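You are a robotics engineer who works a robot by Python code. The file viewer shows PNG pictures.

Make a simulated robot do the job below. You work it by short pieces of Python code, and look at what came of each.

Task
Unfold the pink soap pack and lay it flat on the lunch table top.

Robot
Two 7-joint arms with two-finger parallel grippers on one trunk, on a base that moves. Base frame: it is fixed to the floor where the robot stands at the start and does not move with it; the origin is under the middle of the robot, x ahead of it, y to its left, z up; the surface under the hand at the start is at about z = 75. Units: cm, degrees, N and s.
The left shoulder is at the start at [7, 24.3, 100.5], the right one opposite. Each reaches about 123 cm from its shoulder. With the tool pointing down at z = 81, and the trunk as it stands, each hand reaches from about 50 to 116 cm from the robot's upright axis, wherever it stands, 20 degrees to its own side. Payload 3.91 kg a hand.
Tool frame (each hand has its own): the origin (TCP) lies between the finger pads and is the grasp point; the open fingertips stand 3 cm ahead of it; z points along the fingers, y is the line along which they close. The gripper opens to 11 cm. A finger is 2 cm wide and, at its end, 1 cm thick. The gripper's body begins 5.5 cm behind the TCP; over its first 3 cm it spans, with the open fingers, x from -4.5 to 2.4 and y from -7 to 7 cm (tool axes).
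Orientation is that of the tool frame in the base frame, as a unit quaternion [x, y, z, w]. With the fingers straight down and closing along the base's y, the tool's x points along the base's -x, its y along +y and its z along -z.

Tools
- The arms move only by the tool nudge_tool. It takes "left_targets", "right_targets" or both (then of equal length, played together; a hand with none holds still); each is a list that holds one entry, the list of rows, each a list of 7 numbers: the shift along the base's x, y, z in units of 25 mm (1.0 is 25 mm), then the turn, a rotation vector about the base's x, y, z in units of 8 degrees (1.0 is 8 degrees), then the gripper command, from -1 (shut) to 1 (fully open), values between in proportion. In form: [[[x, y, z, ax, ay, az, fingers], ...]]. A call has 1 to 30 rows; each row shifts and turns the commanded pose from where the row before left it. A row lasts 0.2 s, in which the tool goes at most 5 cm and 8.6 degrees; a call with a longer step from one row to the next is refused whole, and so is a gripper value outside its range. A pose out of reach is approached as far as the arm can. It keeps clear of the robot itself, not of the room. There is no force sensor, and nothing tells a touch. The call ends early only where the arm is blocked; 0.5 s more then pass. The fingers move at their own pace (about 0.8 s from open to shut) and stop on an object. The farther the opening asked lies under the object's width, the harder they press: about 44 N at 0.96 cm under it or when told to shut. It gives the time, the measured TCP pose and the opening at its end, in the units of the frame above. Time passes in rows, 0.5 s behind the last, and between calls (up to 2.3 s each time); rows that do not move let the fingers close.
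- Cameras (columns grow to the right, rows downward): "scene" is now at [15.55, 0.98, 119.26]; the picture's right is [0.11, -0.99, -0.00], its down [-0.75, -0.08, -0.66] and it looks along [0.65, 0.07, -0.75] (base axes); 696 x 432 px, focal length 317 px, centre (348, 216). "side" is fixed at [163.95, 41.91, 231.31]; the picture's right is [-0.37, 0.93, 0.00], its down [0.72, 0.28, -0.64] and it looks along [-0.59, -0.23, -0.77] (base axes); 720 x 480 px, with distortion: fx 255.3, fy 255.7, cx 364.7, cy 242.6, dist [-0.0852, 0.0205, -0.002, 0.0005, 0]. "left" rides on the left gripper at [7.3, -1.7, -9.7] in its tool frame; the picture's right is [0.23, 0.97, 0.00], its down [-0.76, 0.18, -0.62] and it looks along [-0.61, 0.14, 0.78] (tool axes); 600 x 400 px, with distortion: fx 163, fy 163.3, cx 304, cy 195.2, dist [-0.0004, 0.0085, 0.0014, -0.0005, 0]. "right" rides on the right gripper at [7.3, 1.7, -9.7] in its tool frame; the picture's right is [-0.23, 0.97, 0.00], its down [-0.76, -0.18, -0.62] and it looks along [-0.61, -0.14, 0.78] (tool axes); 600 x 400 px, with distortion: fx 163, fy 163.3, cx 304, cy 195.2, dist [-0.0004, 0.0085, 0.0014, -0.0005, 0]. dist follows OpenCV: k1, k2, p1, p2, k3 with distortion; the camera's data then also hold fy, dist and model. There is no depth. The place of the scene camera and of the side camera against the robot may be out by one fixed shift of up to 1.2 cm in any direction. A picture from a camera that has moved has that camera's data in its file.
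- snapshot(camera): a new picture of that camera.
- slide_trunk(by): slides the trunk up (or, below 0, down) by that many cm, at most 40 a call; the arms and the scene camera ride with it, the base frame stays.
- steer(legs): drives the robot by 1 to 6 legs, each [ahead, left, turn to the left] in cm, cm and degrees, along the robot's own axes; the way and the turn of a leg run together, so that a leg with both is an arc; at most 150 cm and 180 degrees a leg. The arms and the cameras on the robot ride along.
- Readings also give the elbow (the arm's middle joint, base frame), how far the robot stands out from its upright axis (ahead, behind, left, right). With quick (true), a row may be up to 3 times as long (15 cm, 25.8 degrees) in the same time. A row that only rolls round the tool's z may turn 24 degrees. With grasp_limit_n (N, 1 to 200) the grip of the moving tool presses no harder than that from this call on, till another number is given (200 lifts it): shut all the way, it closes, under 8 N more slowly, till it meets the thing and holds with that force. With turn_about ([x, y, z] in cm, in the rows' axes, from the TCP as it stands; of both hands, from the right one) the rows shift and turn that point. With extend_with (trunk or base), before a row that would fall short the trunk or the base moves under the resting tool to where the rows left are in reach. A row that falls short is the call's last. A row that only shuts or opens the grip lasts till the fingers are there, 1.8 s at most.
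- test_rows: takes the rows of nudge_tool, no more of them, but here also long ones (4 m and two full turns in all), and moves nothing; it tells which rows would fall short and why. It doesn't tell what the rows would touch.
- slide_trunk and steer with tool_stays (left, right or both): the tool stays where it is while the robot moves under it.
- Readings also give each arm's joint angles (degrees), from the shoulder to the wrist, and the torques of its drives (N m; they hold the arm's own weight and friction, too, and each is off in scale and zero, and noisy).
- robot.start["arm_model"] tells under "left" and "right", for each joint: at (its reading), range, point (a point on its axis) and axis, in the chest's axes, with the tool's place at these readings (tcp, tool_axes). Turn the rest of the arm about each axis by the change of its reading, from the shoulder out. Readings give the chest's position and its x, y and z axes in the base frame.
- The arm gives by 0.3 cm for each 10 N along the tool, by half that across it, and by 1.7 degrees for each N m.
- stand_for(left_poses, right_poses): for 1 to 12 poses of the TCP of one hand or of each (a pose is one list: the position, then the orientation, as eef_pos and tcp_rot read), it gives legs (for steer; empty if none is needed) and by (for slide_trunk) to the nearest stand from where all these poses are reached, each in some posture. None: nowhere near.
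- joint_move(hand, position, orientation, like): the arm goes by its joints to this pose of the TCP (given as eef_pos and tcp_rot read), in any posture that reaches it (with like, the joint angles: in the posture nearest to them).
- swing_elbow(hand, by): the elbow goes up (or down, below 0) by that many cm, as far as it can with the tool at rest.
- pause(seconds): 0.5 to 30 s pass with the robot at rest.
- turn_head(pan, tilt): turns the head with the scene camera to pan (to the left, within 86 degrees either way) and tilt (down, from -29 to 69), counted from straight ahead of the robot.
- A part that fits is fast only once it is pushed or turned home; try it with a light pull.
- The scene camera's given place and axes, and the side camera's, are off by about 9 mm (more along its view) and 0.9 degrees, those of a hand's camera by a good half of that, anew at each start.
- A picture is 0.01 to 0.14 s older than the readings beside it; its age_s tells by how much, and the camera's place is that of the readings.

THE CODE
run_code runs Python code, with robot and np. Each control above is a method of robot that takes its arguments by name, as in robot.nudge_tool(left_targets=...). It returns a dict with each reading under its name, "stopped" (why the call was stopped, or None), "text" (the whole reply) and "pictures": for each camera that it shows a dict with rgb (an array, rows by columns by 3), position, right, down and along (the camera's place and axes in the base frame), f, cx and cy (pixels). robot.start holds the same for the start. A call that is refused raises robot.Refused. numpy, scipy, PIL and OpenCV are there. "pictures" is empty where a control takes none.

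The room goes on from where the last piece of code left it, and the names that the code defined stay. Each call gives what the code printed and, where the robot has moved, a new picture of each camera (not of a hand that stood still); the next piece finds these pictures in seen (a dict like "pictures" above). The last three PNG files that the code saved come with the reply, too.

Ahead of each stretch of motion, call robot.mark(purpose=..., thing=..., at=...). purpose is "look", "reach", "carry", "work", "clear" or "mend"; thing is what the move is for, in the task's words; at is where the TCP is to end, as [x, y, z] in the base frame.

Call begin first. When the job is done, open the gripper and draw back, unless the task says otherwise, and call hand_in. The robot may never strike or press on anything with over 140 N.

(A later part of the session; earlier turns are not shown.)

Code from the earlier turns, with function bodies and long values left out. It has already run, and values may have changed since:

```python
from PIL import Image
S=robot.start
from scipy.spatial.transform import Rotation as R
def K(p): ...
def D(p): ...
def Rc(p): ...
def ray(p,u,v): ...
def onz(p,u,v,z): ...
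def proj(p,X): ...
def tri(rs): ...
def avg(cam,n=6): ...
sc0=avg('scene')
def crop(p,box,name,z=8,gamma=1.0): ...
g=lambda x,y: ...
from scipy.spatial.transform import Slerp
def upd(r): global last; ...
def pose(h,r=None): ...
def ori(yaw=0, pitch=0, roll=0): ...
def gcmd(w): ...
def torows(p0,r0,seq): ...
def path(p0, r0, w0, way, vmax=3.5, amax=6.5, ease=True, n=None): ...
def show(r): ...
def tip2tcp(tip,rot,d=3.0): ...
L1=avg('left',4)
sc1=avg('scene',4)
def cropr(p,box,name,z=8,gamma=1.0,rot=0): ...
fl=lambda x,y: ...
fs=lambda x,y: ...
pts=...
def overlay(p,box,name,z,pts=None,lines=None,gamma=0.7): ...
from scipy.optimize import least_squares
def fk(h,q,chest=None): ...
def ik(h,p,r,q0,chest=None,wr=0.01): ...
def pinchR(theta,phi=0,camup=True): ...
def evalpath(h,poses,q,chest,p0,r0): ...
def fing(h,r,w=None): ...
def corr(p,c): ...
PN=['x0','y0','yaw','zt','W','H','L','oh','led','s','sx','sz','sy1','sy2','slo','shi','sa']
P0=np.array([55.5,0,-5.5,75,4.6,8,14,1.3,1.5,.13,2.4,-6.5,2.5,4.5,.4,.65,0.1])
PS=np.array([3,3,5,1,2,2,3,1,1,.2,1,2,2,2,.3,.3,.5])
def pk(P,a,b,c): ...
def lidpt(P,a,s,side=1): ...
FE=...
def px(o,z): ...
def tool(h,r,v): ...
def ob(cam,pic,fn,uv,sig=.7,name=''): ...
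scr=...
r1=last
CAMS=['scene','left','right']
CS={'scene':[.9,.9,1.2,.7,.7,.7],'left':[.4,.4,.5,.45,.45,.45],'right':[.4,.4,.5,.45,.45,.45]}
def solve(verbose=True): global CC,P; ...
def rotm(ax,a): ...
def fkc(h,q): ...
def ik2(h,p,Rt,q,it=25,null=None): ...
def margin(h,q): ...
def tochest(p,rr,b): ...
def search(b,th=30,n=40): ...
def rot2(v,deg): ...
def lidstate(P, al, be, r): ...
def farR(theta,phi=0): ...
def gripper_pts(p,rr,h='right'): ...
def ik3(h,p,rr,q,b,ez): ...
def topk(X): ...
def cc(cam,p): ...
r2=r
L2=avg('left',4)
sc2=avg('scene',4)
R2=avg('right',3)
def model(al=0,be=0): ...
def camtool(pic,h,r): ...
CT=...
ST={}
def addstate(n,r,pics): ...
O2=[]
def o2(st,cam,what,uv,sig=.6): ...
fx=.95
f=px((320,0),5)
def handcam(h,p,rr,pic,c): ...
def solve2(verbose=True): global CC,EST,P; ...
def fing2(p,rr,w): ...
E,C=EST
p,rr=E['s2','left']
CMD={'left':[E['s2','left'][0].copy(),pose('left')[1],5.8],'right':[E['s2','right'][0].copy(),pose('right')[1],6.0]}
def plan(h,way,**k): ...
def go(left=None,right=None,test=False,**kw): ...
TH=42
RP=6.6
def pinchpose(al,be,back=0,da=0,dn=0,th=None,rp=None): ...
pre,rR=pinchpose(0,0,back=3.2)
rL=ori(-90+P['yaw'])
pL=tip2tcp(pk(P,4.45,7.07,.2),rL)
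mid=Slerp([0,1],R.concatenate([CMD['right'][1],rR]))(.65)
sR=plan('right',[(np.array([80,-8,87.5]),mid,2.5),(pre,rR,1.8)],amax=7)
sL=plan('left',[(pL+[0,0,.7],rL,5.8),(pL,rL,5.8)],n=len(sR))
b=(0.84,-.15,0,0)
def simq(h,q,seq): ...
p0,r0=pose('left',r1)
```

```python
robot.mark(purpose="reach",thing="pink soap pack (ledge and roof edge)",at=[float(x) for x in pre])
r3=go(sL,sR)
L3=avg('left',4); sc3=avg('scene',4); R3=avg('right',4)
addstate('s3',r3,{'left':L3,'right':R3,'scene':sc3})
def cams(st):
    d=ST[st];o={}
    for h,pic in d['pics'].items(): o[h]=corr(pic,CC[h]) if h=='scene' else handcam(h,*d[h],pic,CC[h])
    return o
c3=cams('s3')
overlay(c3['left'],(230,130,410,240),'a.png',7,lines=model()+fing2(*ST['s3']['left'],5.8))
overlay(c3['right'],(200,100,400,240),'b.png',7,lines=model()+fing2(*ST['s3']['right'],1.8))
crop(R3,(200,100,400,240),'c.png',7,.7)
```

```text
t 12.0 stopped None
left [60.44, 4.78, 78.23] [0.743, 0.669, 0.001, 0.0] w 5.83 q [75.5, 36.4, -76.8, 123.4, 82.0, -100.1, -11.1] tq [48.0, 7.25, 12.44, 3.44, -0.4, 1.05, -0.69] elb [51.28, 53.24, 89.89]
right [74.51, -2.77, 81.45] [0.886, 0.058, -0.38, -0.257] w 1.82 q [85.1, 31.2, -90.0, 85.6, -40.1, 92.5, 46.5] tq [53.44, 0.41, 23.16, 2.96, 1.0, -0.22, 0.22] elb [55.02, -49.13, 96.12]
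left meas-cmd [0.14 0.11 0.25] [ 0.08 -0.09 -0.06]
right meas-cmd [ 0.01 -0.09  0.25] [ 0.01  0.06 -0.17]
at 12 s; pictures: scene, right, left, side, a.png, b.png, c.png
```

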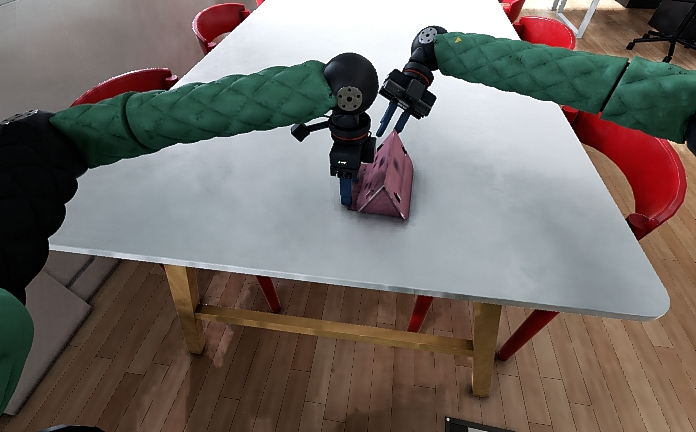

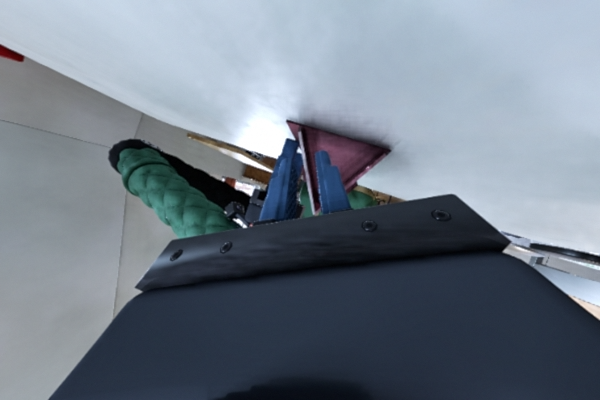

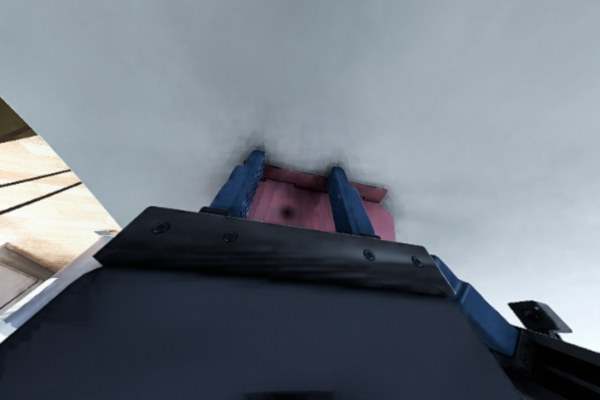

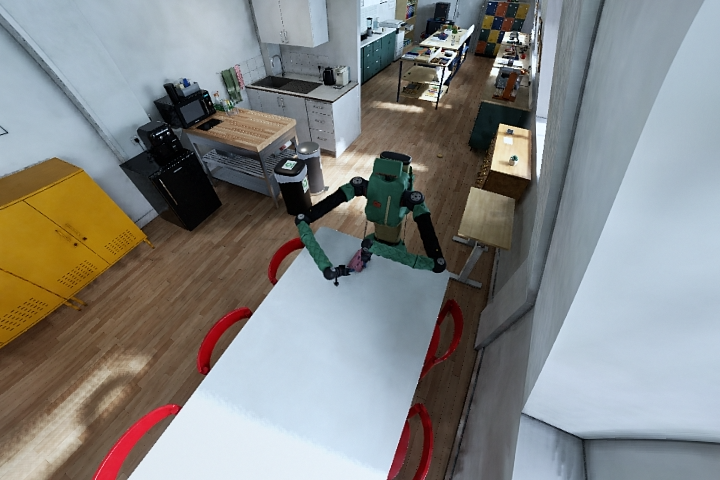

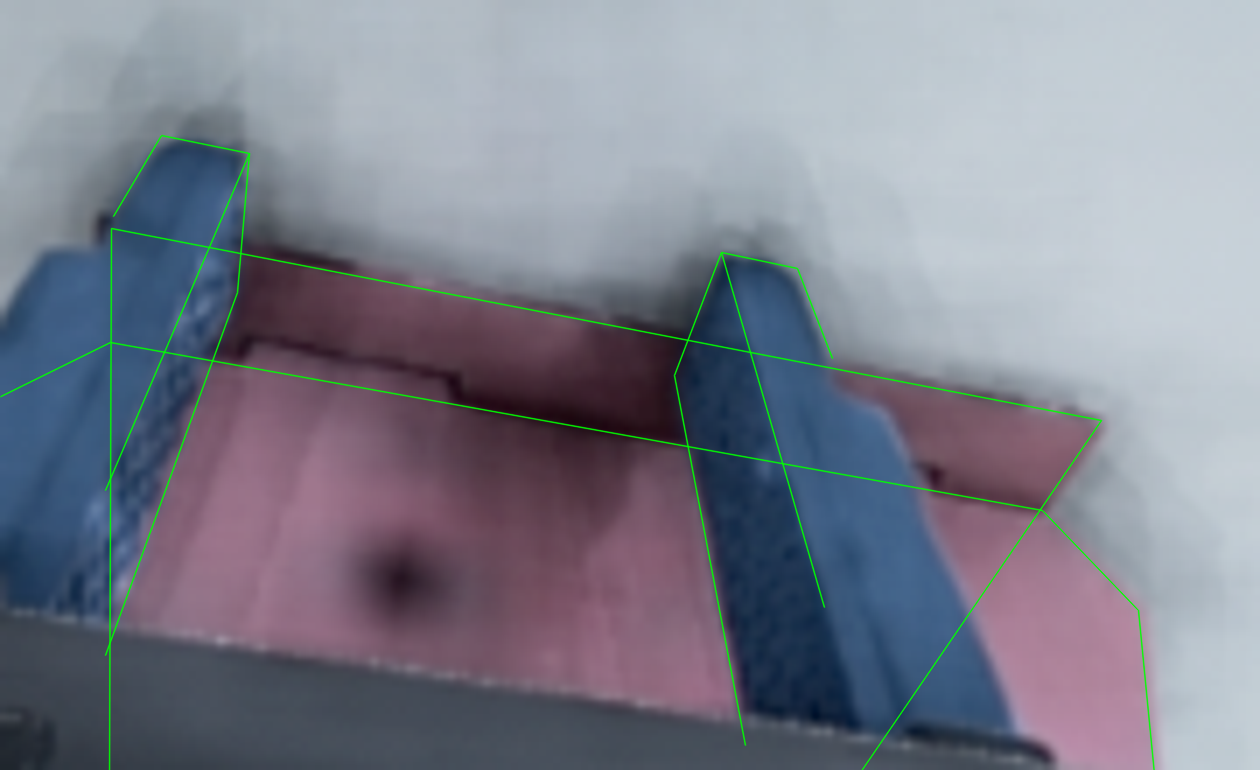

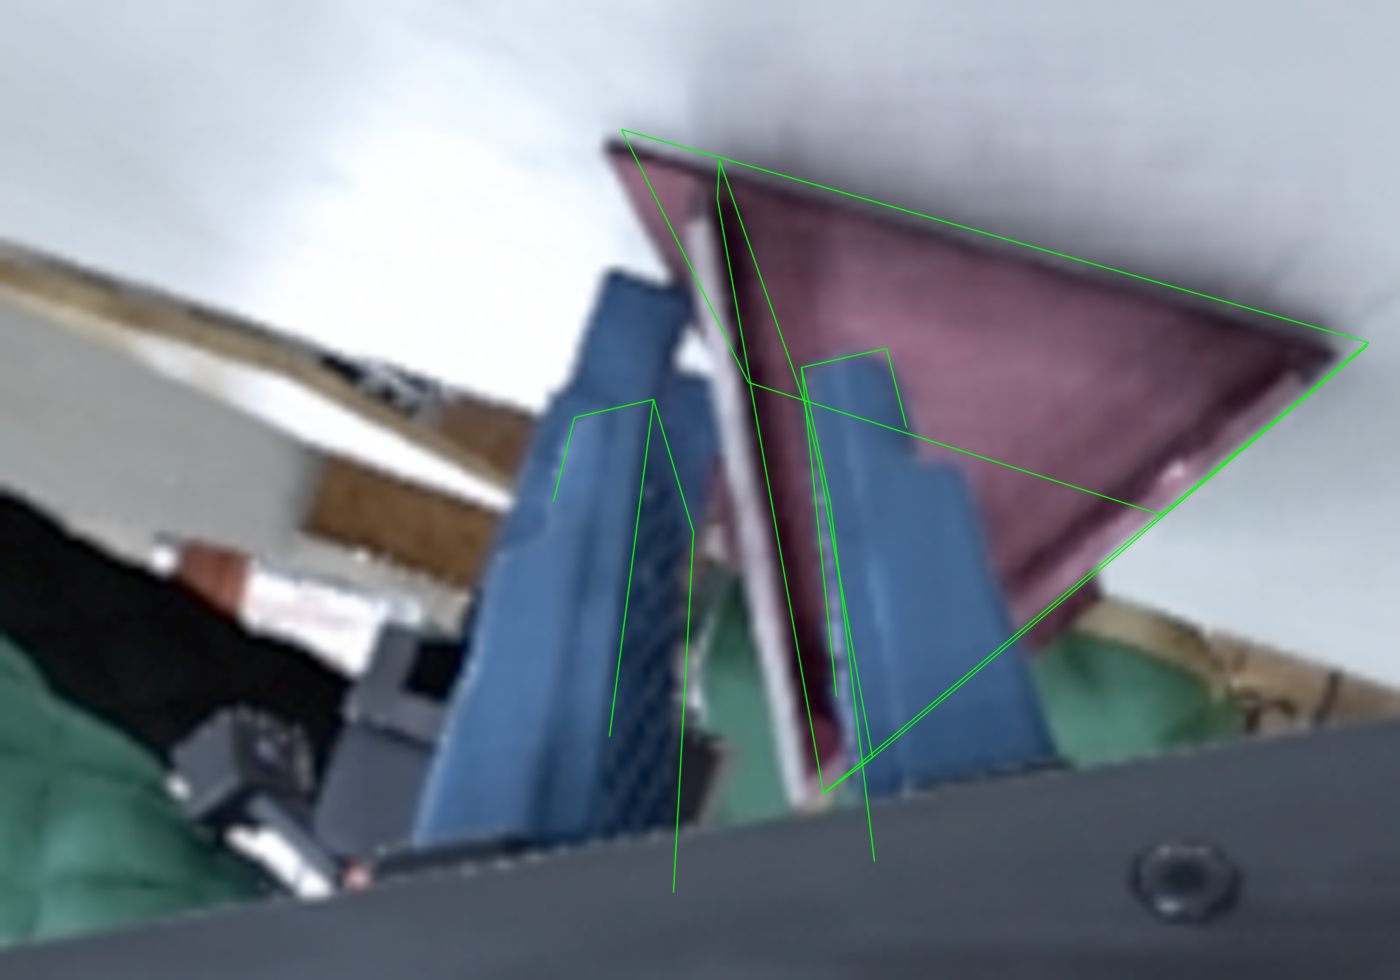

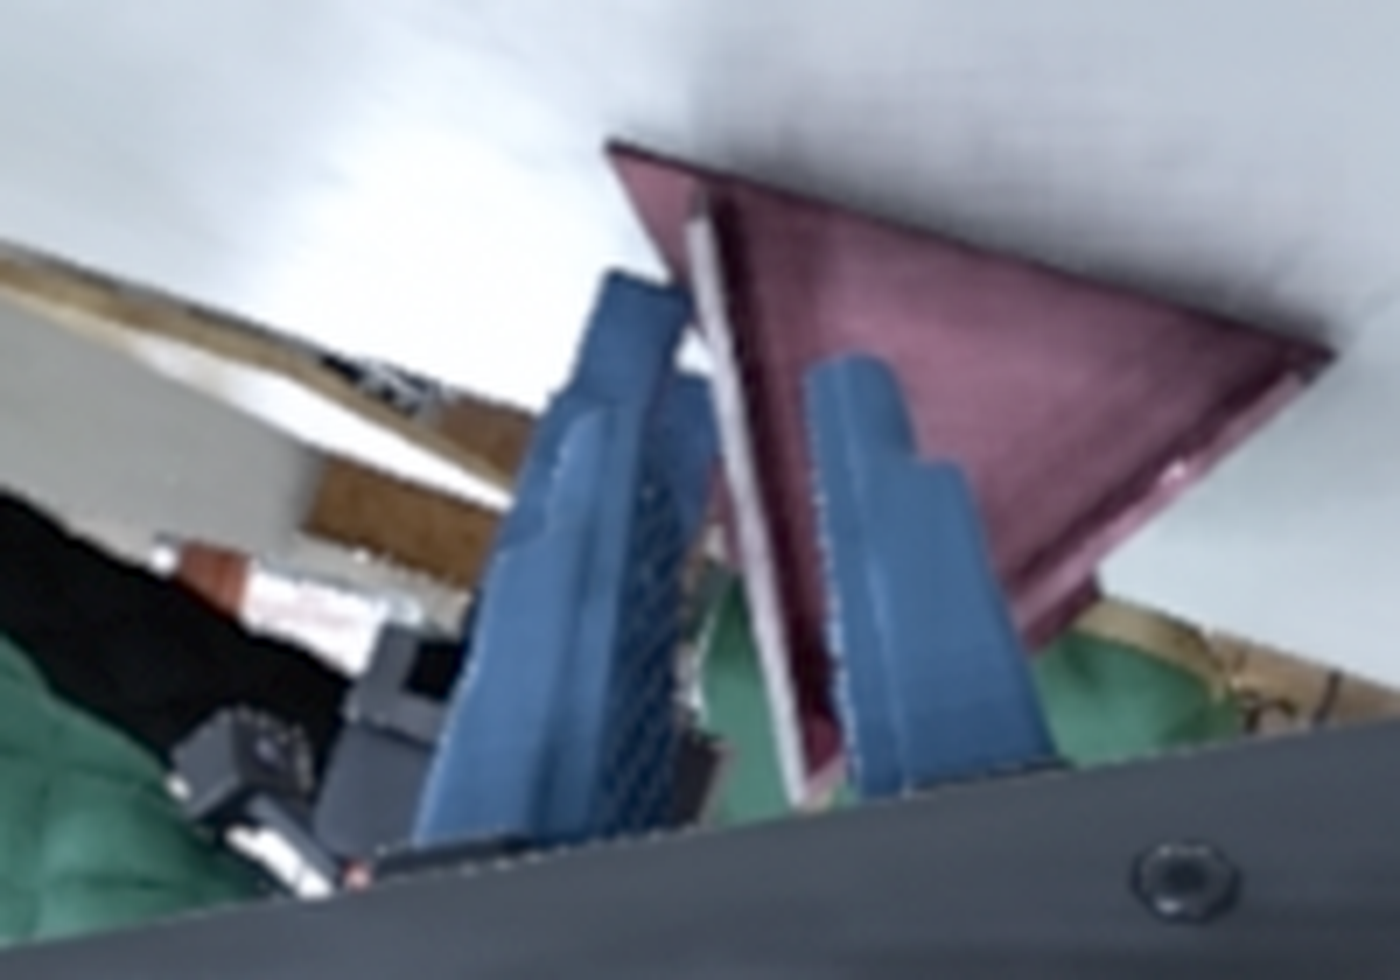

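```python
f=px((200,100),7)
for n,uv,sg in [('flapF',(606,147),.5),('chHiF',(686,222),.5),('ridgeF',(795,815),1),('RFlo',(1337,352),1.)]: o2('s3','right',n,f(*uv),sg)
o2('s3','right',('right',[fx,.91,3]),f(806,368),.6)
f=px((230,130),7)
for n,uv,sg in [('flapN',(100,216),.7),('flapF',(1103,419),.5),('chLoF',(1045,510),.7),('chHiF',(1150,605),1)]: o2('s3','left',n,f(*uv),sg)
P0[3]=74.95;PS[3]=.07
solve2()
E,C=EST
overlay(C['s3','right'],(200,100,400,240),'b.png',7,lines=model()+fing2(*E['s3','right'],1.8))
p,rr=E['s3','left'];print([topk(p+rr.apply([x,y,3])).round(2) for x in(-fx,fx) for y in(-3.4,3.4)])
print(E['s3','right'][0]-CMD['right'][0],E['s3','left'][0]-CMD['left'][0])
crop(sc3,(325,110,435,235),'a.png',8,.6)
```

```text
{'x0': (55.06, 0.07), 'y0': (-1.74, 0.08), 'yaw': (-5.9, 0.26), 'zt': (74.93, 0.05), 'W': (4.98, 0.05), 'H': (8.77, 0.09), 'L': (13.7, 0.09), 'oh': (1.46, 0.05), 'led': (1.64, 0.05), 's': (0.14, 0.0), 'sx': (2.14, 0.13), 'sz': (-6.17, 0.11), 'sy1': (2.55, 0.07), 'sy2': (4.62, 0.13), 'slo': (0.42, 0.01), 'shi': (0.66, 0.01), 'sa': (0.02, 0.07)}
{'scene': [0.76, 0.42, -1.32, -0.5, 0.04, -1.06], 'left': [0.39, 0.13, 0.37, 0.49, -0.27, -0.21], 'right': [-0.09, 0.62, 0.65, -0.16, 0.42, 0.01]}
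{('s0', 'left'): [79.14, 40.04, 93.08], ('s0', 'right'): [74.01, -43.04, 95.72], ('s1', 'left'): [56.98, 10.0, 82.41], ('s2', 'left'): [60.07, 5.15, 79.54], ('s2', 'right'): [79.92, -19.69, 91.89], ('s3', 'left'): [60.4, 4.79, 78.25], ('s3', 'right'): [74.47, -2.81, 81.38]}
[('s0', 'l', 'left', [0.3, 1.8]), ('s0', 's', 'left', [-1.1, -0.1]), ('s1', 'l', 'chHi', [1.1, -0.8]), ('s1', 'l', 'RN', [-1.4, 1.0]), ('s1', 'l', 'ridgeN', [-1.4, 1.6]), ('s0', 's', 'slotLo', [1.1, 0.1]), ('s0', 's', 'slotHi', [1.2, 0.4]), ('s0', 's', 'flapF', [-0.0, 1.0]), ('s0', 's', 'RF', [-1.0, -1.2]), ('s2', 'l', 'left', [1.1, -0.0]), ('s2', 'r', 'RF', [-0.5, -1.4]), ('s2', 's', 'left', [1.0, -0.3]), ('s3', 'r', 'RFlo', [0.2, 1.4]), ('s3', 'l', 'chHiF', [-1.0, 0.6])]
[array([1.23, 6.1 , 0.31]), array([8.03, 6.09, 0.31]), array([1.24, 8.  , 0.31]), array([8.04, 7.99, 0.32])]
[-0.02578849 -0.12833844  0.18095876] [0.09597389 0.11241453 0.2686563 ]
at 12 s; pictures: b.png, a.png
```

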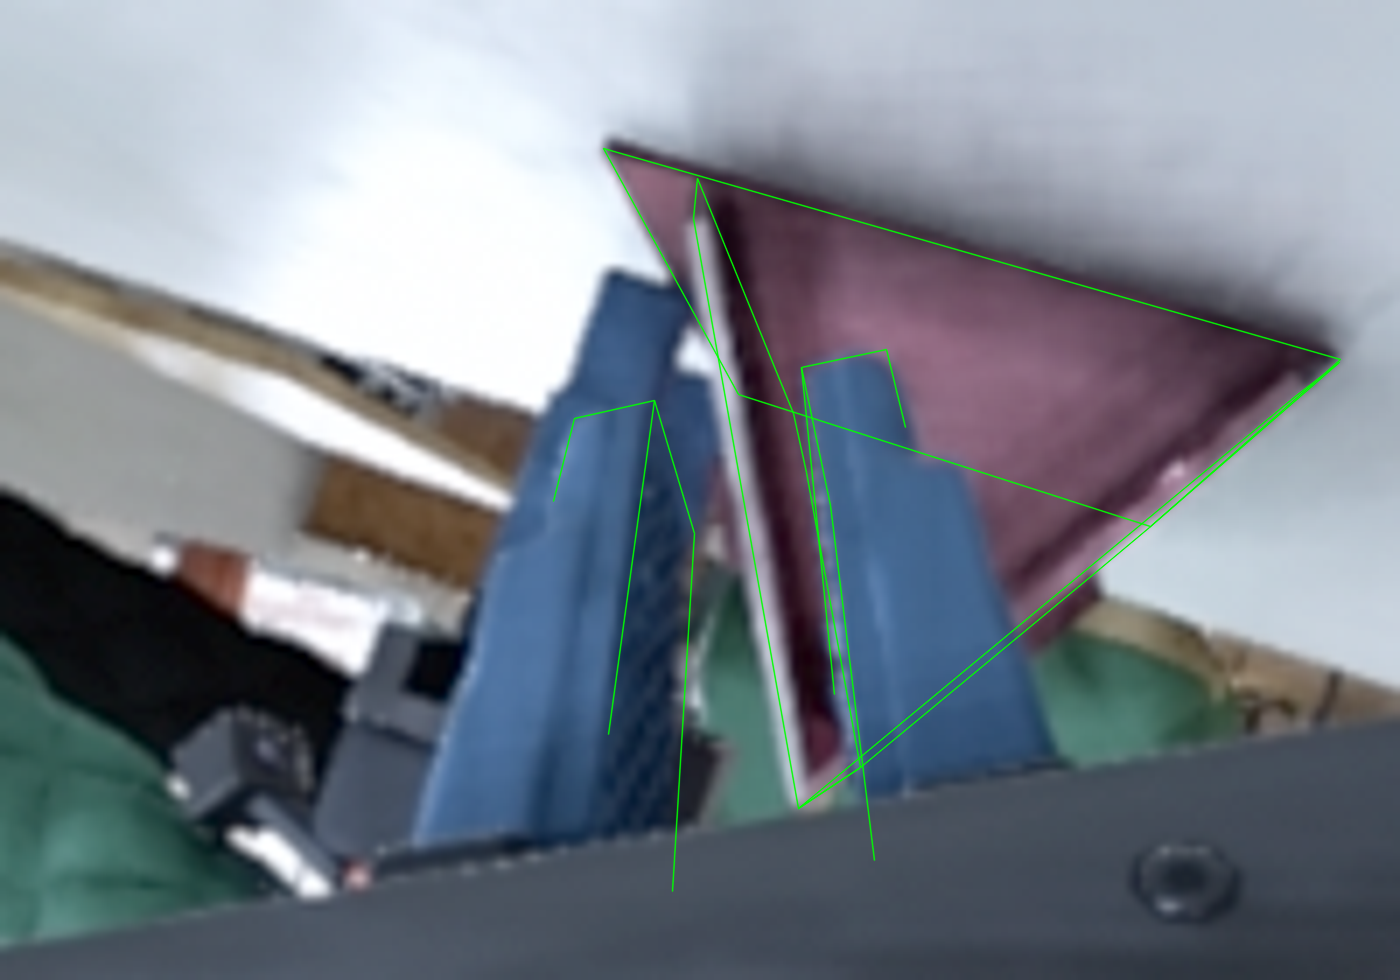

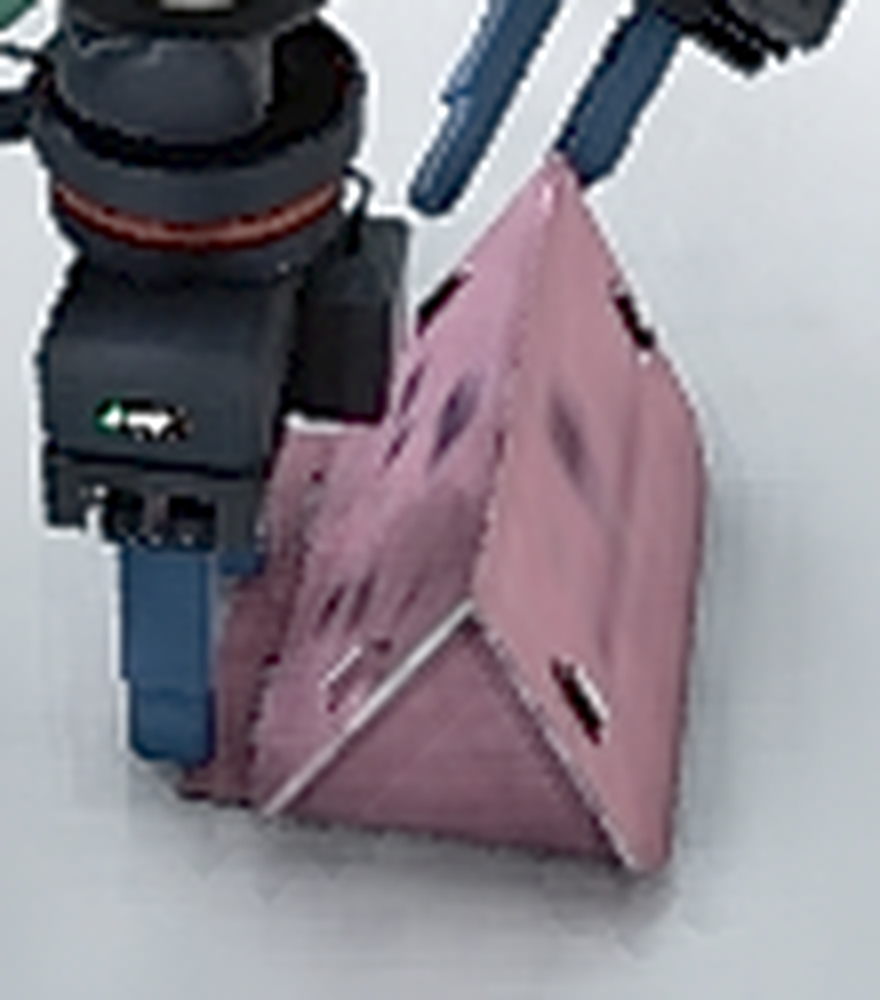

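```python
Rp=R.from_euler('z',P['yaw'],degrees=True)
def ona(cam,uv,a):
    o,d=ray(cam,*uv);o=topk(o);d=Rp.inv().apply(d);return o+d*(a-o[0])/d[0]
def rn(X,side=1):
    d=np.array([P['W'],.2-P['H']]);d/=np.linalg.norm(d);n=np.array([-d[1],d[0]]);v=np.array([side*X[1],X[2]-P['H']]);return round(v@d,2),round(v@n,2)
for uv in[(578,525),(482,660),(572,490),(452,672)]: print('L1',rn(ona(C['s1','left'],fl(*uv),0.02)))
f=px((200,100),7)
for uv in[(1100,590),(1035,652),(1092,572)]: print('R3',rn(ona(C['s3','right'],f(*uv),P['L']+.1),-1))
for uv in[(686,222),(706,218),(746,600),(768,600),(788,800),(808,790)]: print('lid edge',rn(ona(C['s3','right'],f(*uv),P['L']+P['oh'])))
for uv in[(1318,372),(1300,375),(1090,560),(1075,545)]: print('wall edge',rn(ona(C['s3','right'],f(*uv),P['L']+P['oh']),-1))
f=px((290,140),10)
for uv in[(1060,545),(1100,610)]: print('sc R',rn(ona(C['s1','scene'],f(*uv),0),-1))
for uv in[(790,515),(745,560)]: print('sc L',rn(ona(C['s1','scene'],f(*uv),0)))
f=px((230,130),7)
for uv in[(243,335),(460,378),(460,400),(680,440)]: print('slot',topk(onz(C['s3','left'],*f(*uv),P['zt']+.25)).round(2))
```

```text
L1 (np.float64(5.35), np.float64(0.44))
L1 (np.float64(3.71), np.float64(0.52))
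L1 (np.float64(5.63), np.float64(-0.12))
L1 (np.float64(3.43), np.float64(0.16))
R3 (np.float64(5.28), np.float64(0.34))
R3 (np.float64(3.99), np.float64(0.43))
R3 (np.float64(5.36), np.float64(0.07))
lid edge (np.float64(8.54), np.float64(0.1))
lid edge (np.float64(8.53), np.float64(-0.19))
lid edge (np.float64(2.98), np.float64(0.2))
lid edge (np.float64(2.92), np.float64(-0.1))
lid edge (np.float64(0.13), np.float64(0.11))
lid edge (np.float64(0.22), np.float64(-0.19))
wall edge (np.float64(8.97), np.float64(-0.05))
wall edge (np.float64(8.78), np.float64(-0.17))
wall edge (np.float64(5.18), np.float64(-0.06))
wall edge (np.float64(5.17), np.float64(-0.34))
sc R (np.float64(3.54), np.float64(0.56))
sc R (np.float64(5.24), np.float64(0.56))
sc L (np.float64(3.76), np.float64(0.73))
sc L (np.float64(5.24), np.float64(0.77))
slot [1.85 5.42 0.25]
slot [4.75 5.37 0.25]
slot [4.82 5.01 0.25]
slot [7.97 5.01 0.25]
at 12 s; pictures: none, as the robot has not moved
```

```python
def lidstate(P,al,be,r):
    h=np.array([-(P['W']-.12),.12]);rd0=np.array([.06,P['H']-.19]);rd=h+rot2(rd0-h,al)
    d0=np.array([P['W'],.2-P['H']]);d=rot2(d0/np.linalg.norm(d0),al+be);return rd+r*d,rd,d
def model(al=0,be=0):
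    W,L,oh,s=P['W'],P['L'],P['oh'],P['s'];Ls=[]
    Ls.append([pk(P,a,b,.15) for a,b in[(0,-W),(0,W+P['led']),(L,W+P['led']),(L,-W),(0,-W)]])
    h=np.array([-(W-.12),.12]);e,rd,d=lidstate(P,al,be,9.7)
    for lo in(h,e):
        m=lo+(rd-lo)*s
        Ls.append([pk(P,a,*bc) for a,bc in[(0,lo),(-oh,m),(-oh,rd),(L+oh,rd),(L+oh,m),(L,lo),(0,lo)]])
    return Ls
CMD['right'][0]=E['s3','right'][0].copy()
pg,rg=pinchpose(0,0,da=.03);pm,_=pinchpose(0,0,back=1.6,da=.03)
sR=plan('right',[(pm,rg,1.6),(pg,rg,1.4)],n=5)+[(pg,rg,0)]
sL=plan('left',[(CMD['left'][0]+[0,0,-.15],rL,5.8)],n=3)
robot.mark(purpose="reach",thing="pink soap pack (roof edge)",at=[float(x) for x in pg])
rows=torows(CMD['right'][0],CMD['right'][1],sR)
r=upd(robot.nudge_tool(right_targets=[rows],grasp_limit_n=10));CMD['right']=[pg,rg,0];show(r)
def look(st,r,al=0,be=0,n=3):
    pics={h:avg(h,n) for h in('left','right','scene')};addstate(st,r,pics);c=cams(st)
    overlay(c['right'],(200,80,420,240),'b.png',6,lines=model(al,be))
    overlay(c['scene'],(320,90,470,235),'a.png',7,lines=model(al,be),gamma=.6)
    crop(c['left'],(230,130,410,240),'c.png',7,.6)
    return c
c=look('s4',r)
```

```text
t 14.2 stopped None
left [60.45, 4.78, 78.23] [0.743, 0.669, 0.0, 0.0] w 5.83 q [75.5, 36.4, -76.8, 123.4, 82.0, -100.1, -11.1] tq [47.21, 7.17, 12.05, 3.67, -0.37, 1.02, -0.68] elb [51.28, 53.24, 89.89]
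right [72.27, -1.13, 79.54] [0.887, 0.059, -0.379, -0.257] w 0.23 q [83.9, 31.2, -90.4, 88.6, -41.2, 89.4, 47.7] tq [51.52, 0.19, 23.05, 3.12, 0.97, -0.26, 0.21] elb [54.85, -49.27, 95.19]
at 14 s; pictures: scene, right, side, b.png, a.png, c.png
```

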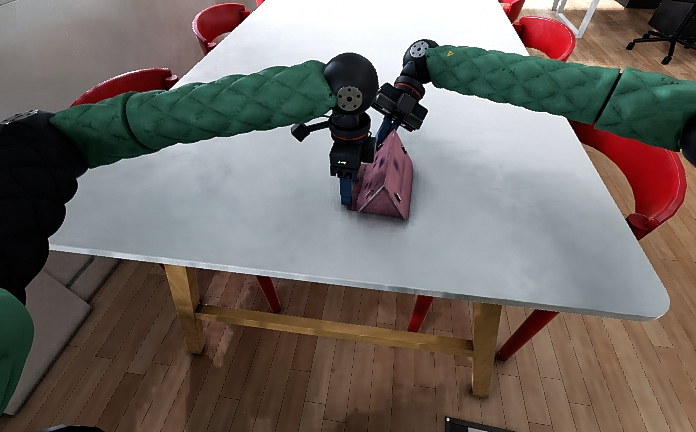

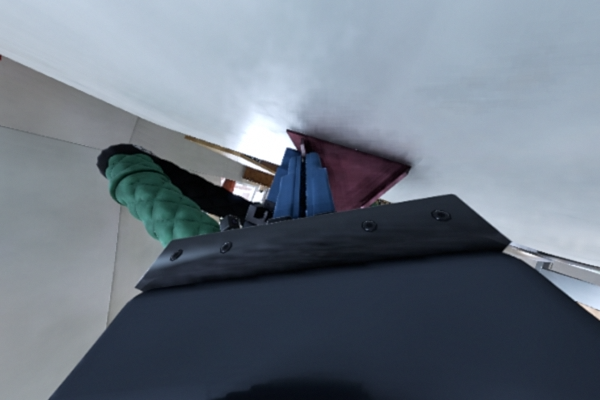

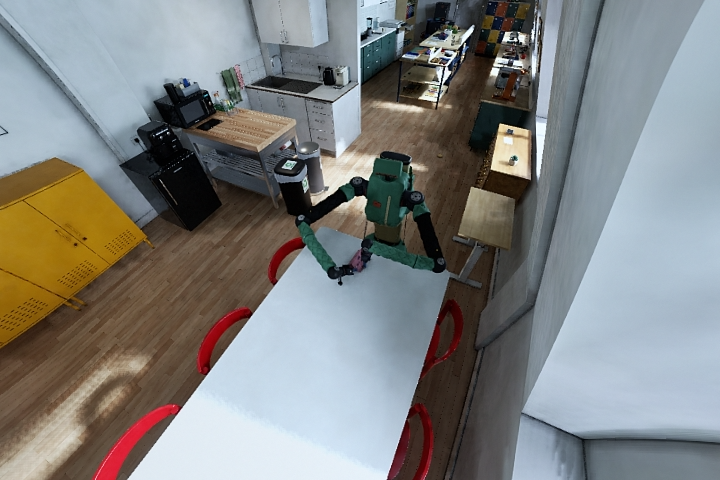

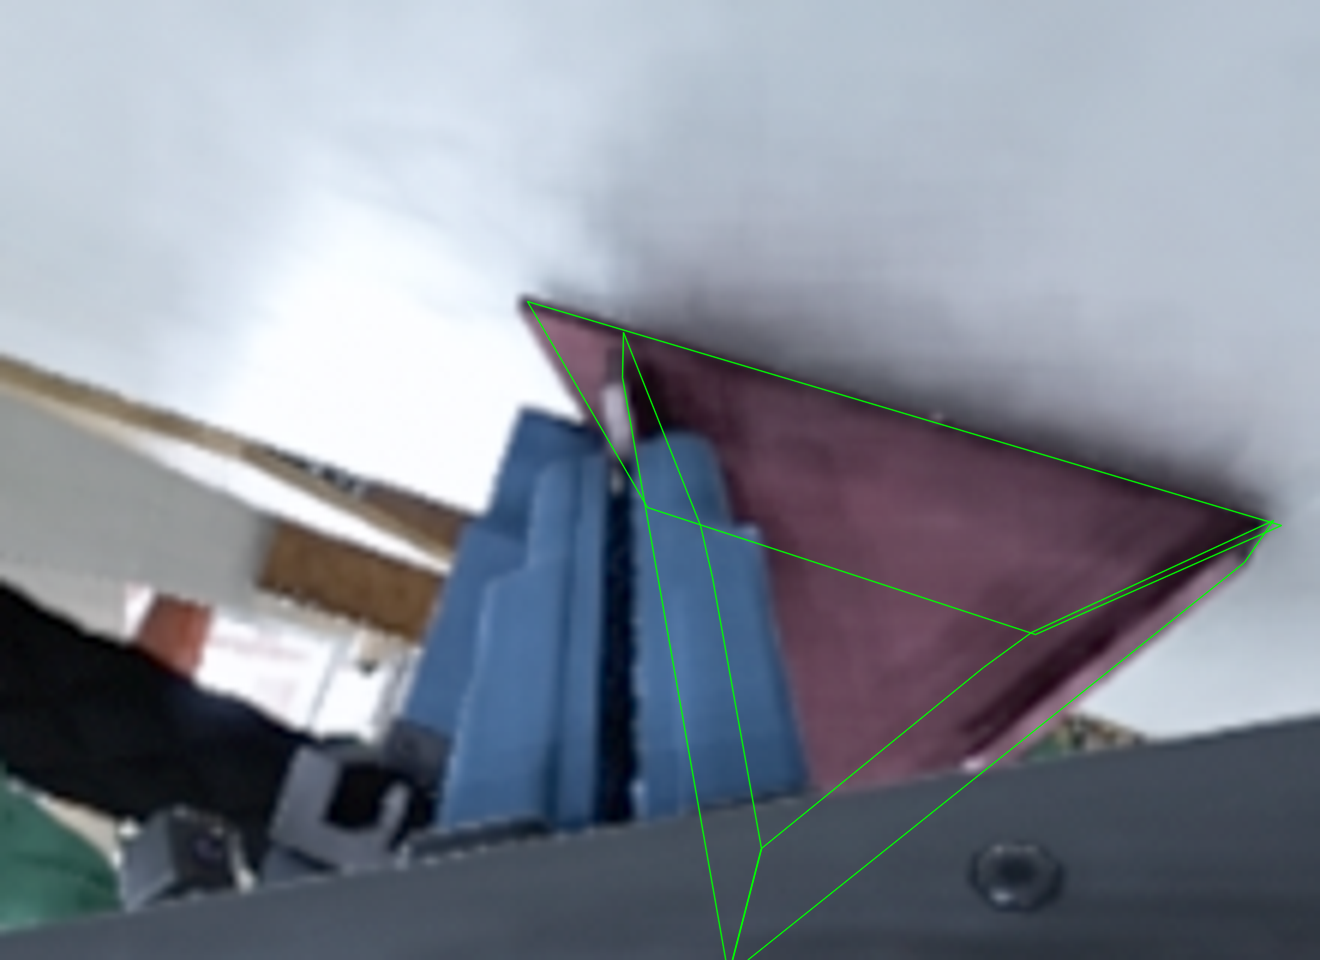

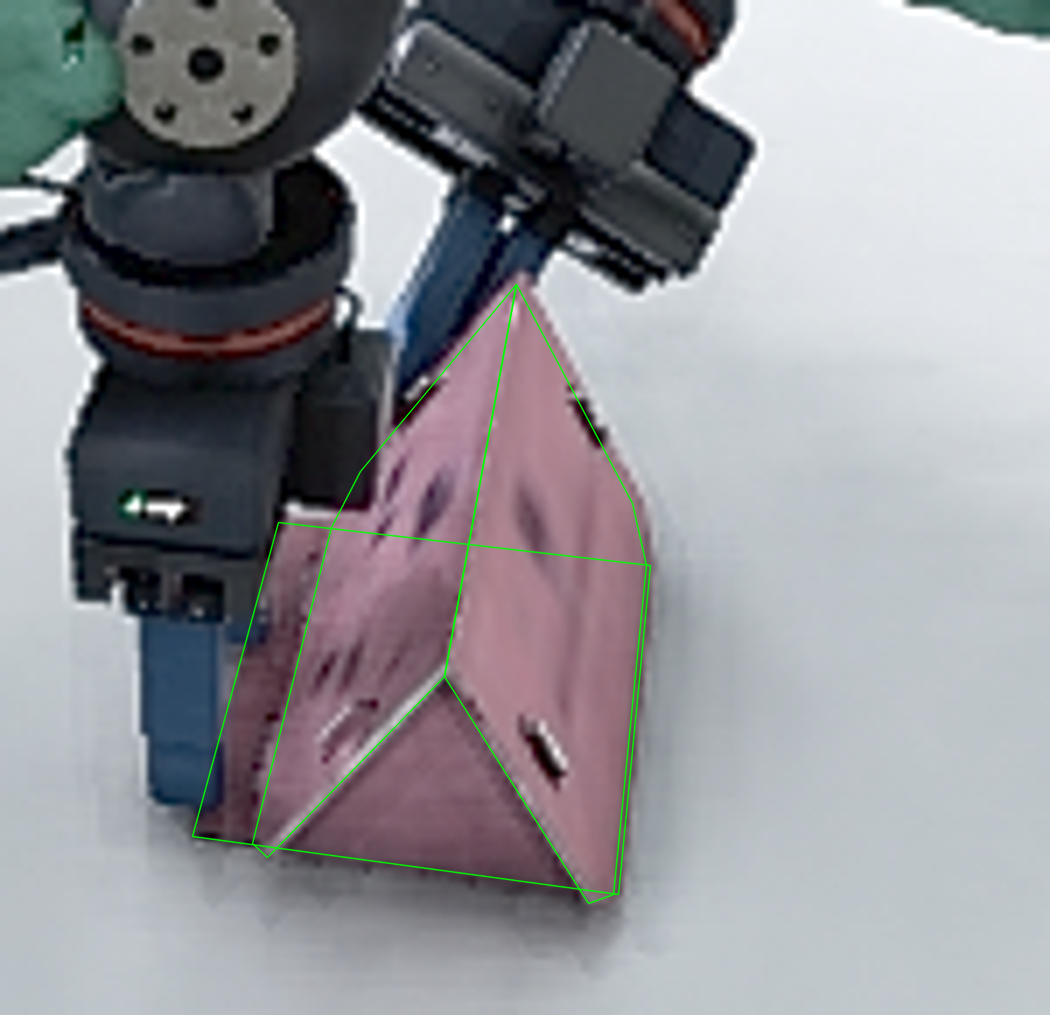

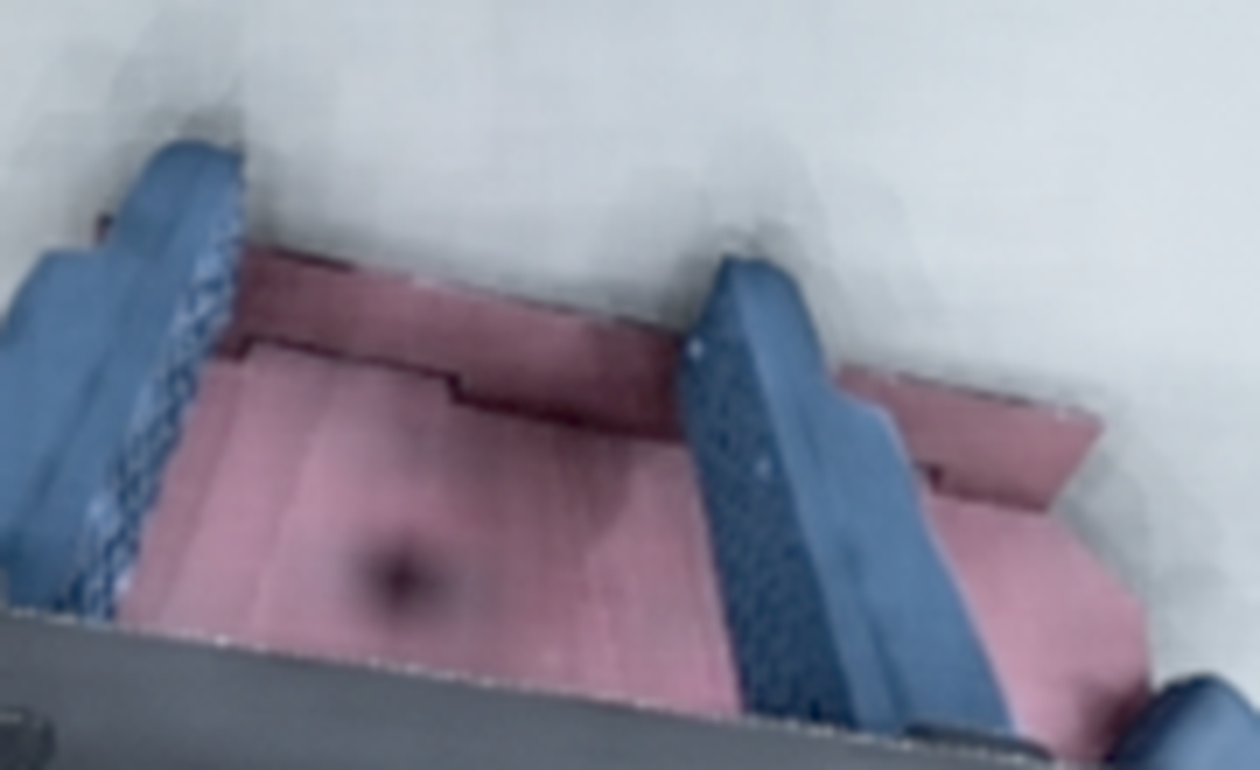

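```python
def arc(states,**k):
    return [(*pinchpose(al,be,da=.03,**k),0) for al,be in states]
sR=arc([(.3,0),(.8,.1),(1.4,.3),(1.8,.9),(2,2),(2.1,3.3),(2.2,4.5),(2.2,5.3)])
sL=plan('left',[(CMD['left'][0]+[0,0,-.12],rL,5.8)],n=2)
robot.mark(purpose="work",thing="pink soap pack (unhook and open the roof)",at=[float(x) for x in sR[-1][0]])
r=go(sL,sR); c=look('s5',r,2.2,5.3)
```

```text
t 16.1 stopped None
left [60.52, 4.94, 78.36] [0.742, 0.671, 0.006, 0.006] w 5.8 q [75.6, 36.6, -76.7, 123.7, 81.3, -99.9, -10.9] tq [43.08, 4.53, 7.53, 3.72, 0.06, 1.55, -0.69] elb [51.36, 53.76, 89.79]
right [72.32, -0.91, 79.99] [0.873, 0.081, -0.371, -0.307] w 0.44 q [81.8, 32.0, -87.9, 88.9, -39.9, 87.5, 43.5] tq [56.62, -1.28, 27.24, 4.28, 2.45, -0.84, -0.07] elb [54.29, -49.64, 93.4]
left meas-cmd [0.22 0.27 0.5 ] [-0.05 -0.97  0.18]
right meas-cmd [ 0.08  0.05 -0.07] [-0.92  0.17 -0.22]
at 16 s; pictures: scene, right, side, b.png, a.png, c.png
```

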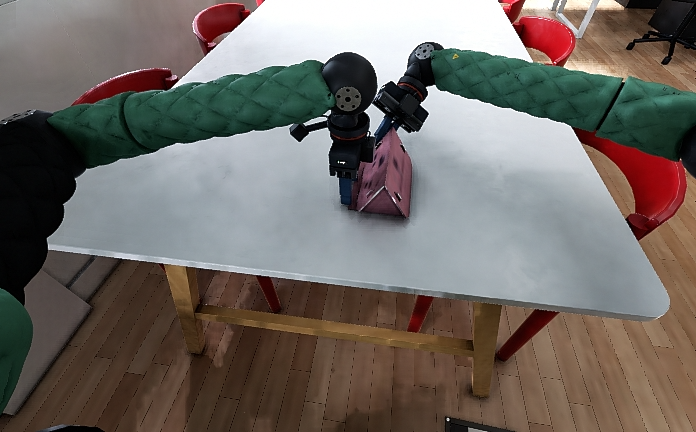

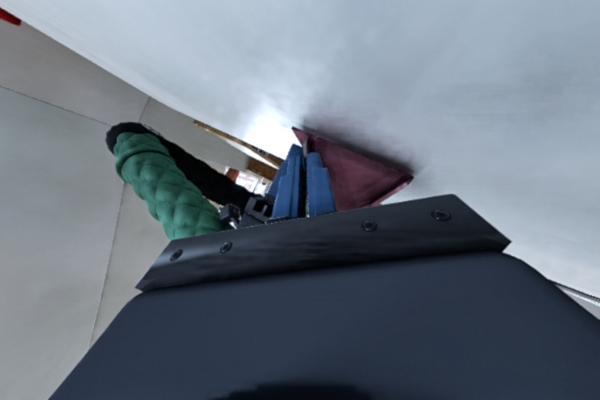

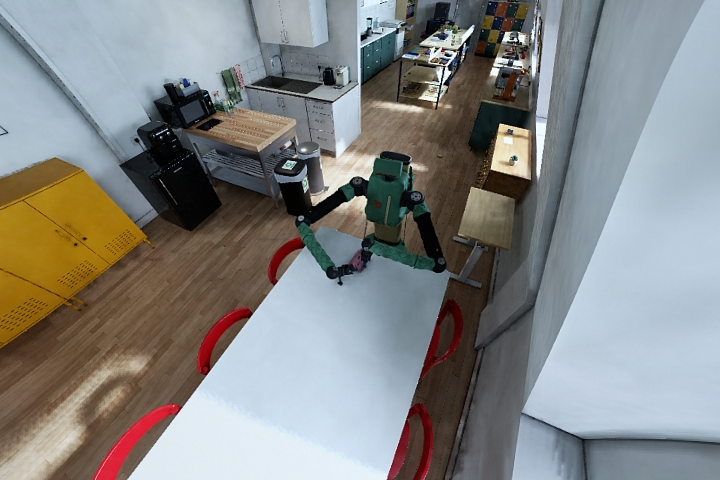

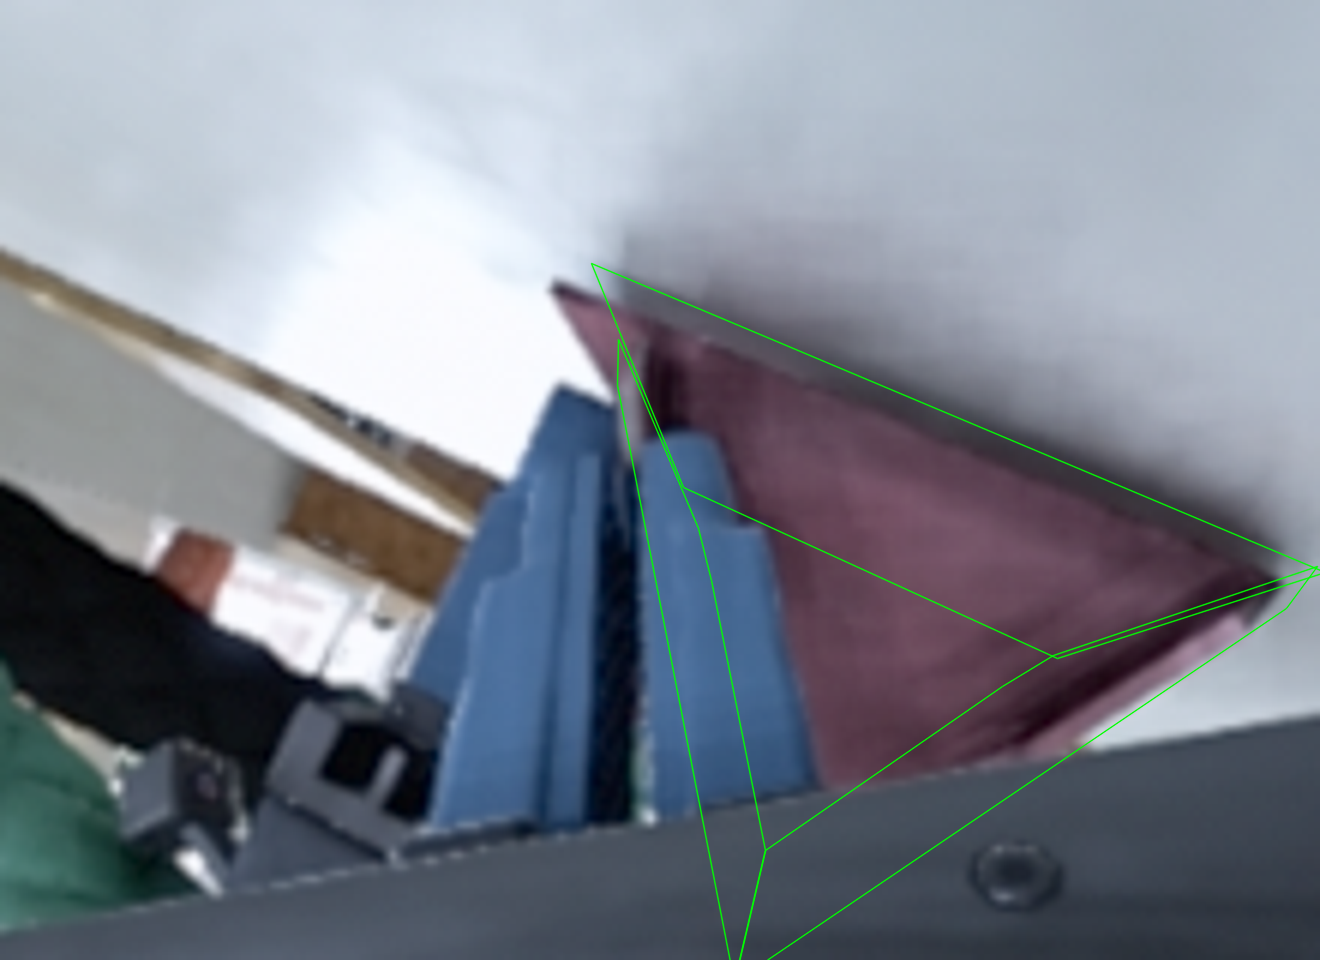

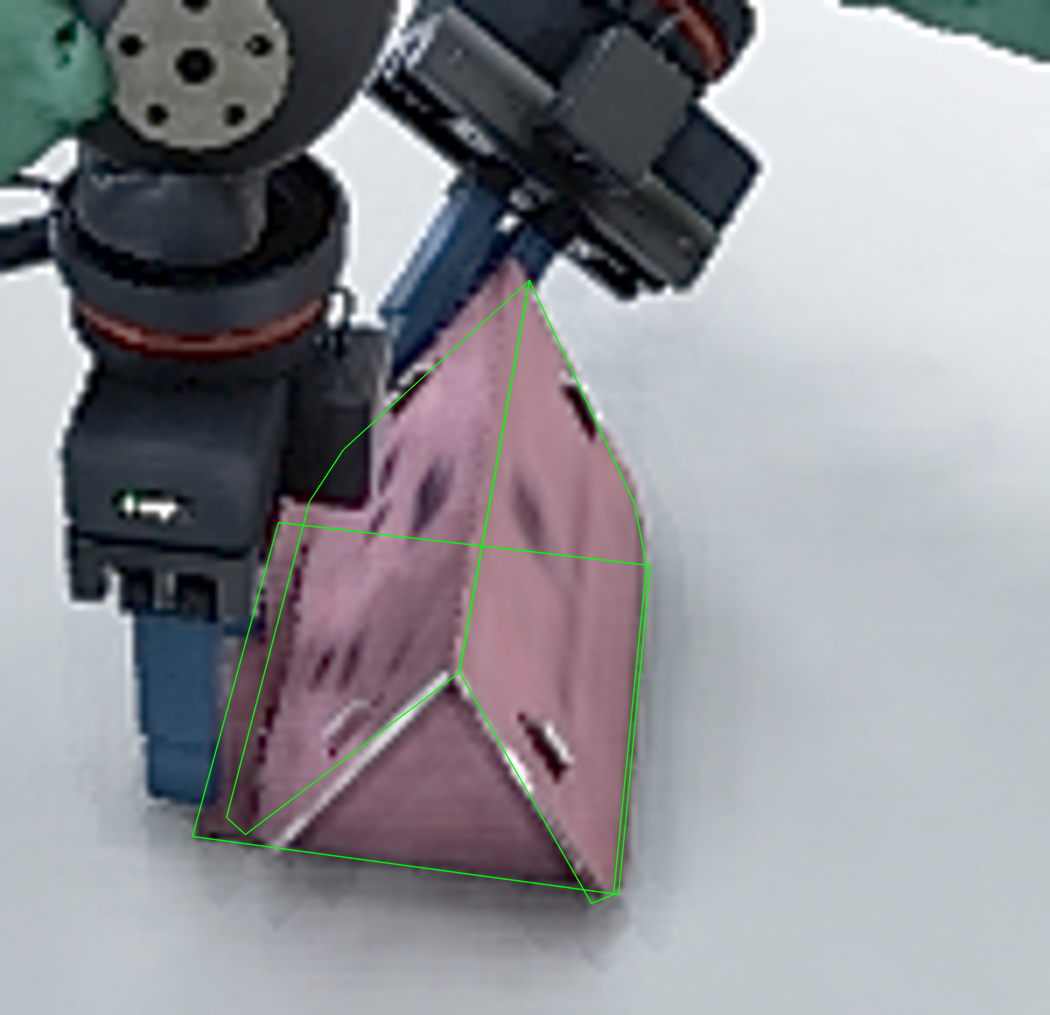

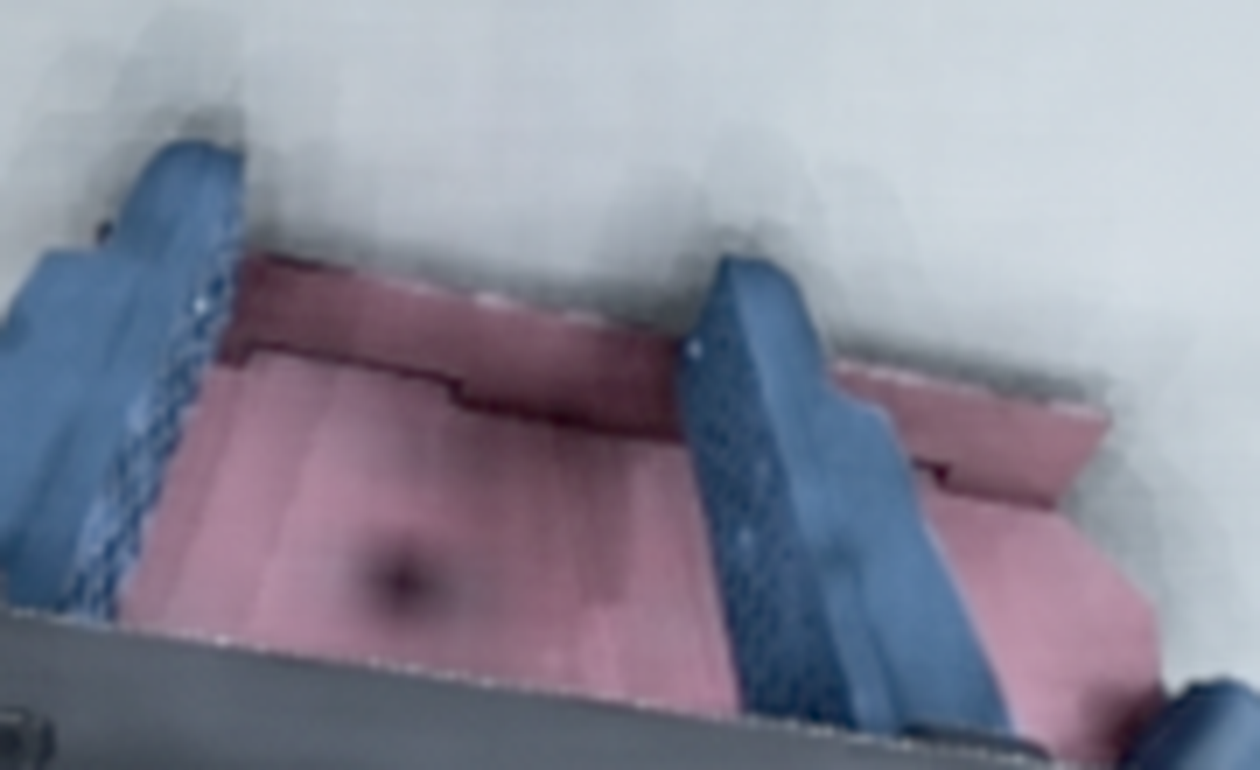

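```python
def wrench(h,r,rb,full=False):
    a,M,js,axs=fkc(h,r[h+'_joint angles']);tip=a+M@[0,0,3]
    J=np.r_[np.cross(axs,(tip-js)/100).T,axs.T];dt=np.array(r[h+'_joint torques'])-np.array(rb[h+'_joint torques'])
    sg=np.array([1,1,1,.6,.12,.12,.08]);n=6 if full else 3
    return np.linalg.lstsq(J.T[:,:n]/sg[:,None],dt/sg,rcond=None)[0].round(2)
r4=ST['s4']['r'];r5=ST['s5']['r']
print('force by right on pack',wrench('right',r5,r4),wrench('right',r5,r4,True))
for x in(r3,r4,r5):print('left',wrench('left',x,r2),wrench('left',x,r2,True))
def side(pics,box,name,z,gamma=.6,rot=0):
    ims=[]
    for p in pics:
        a=(255*(p['rgb']/255.)**gamma).astype(np.uint8);im=Image.fromarray(a).crop(box);im=im.resize((im.width*z,im.height*z),Image.BICUBIC);ims.append(im.rotate(rot,expand=True))
    c=Image.new('RGB',(sum(i.width for i in ims),ims[0].height));x=0
    for i in ims:c.paste(i,(x,0));x+=i.width
    c.save(name)
side([ST[s]['pics']['left'] for s in('s4','s5')],(345,175,400,235),'a.png',14)
side([ST[s]['pics']['scene'] for s in('s4','s5')],(345,160,420,228),'b.png',11)
side([ST[s]['pics']['right'] for s in('s4','s5')],(280,120,420,215),'c.png',6,.45)
```

```text
force by right on pack [0.41 2.92 7.27] [-1.14  1.72  7.51  0.31 -0.37 -0.21]
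left [ 1.31 -1.32 -4.34] [ 2.26 -2.23 -4.14  0.21  0.24 -0.01]
left [ 1.08 -1.23 -5.35] [ 1.61 -2.22 -5.24  0.23  0.13  0.01]
left [ -0.24  -4.01 -13.61] [  1.3   -7.84 -13.27   0.9    0.36   0.02]
at 16 s; pictures: a.png, b.png, c.png
```

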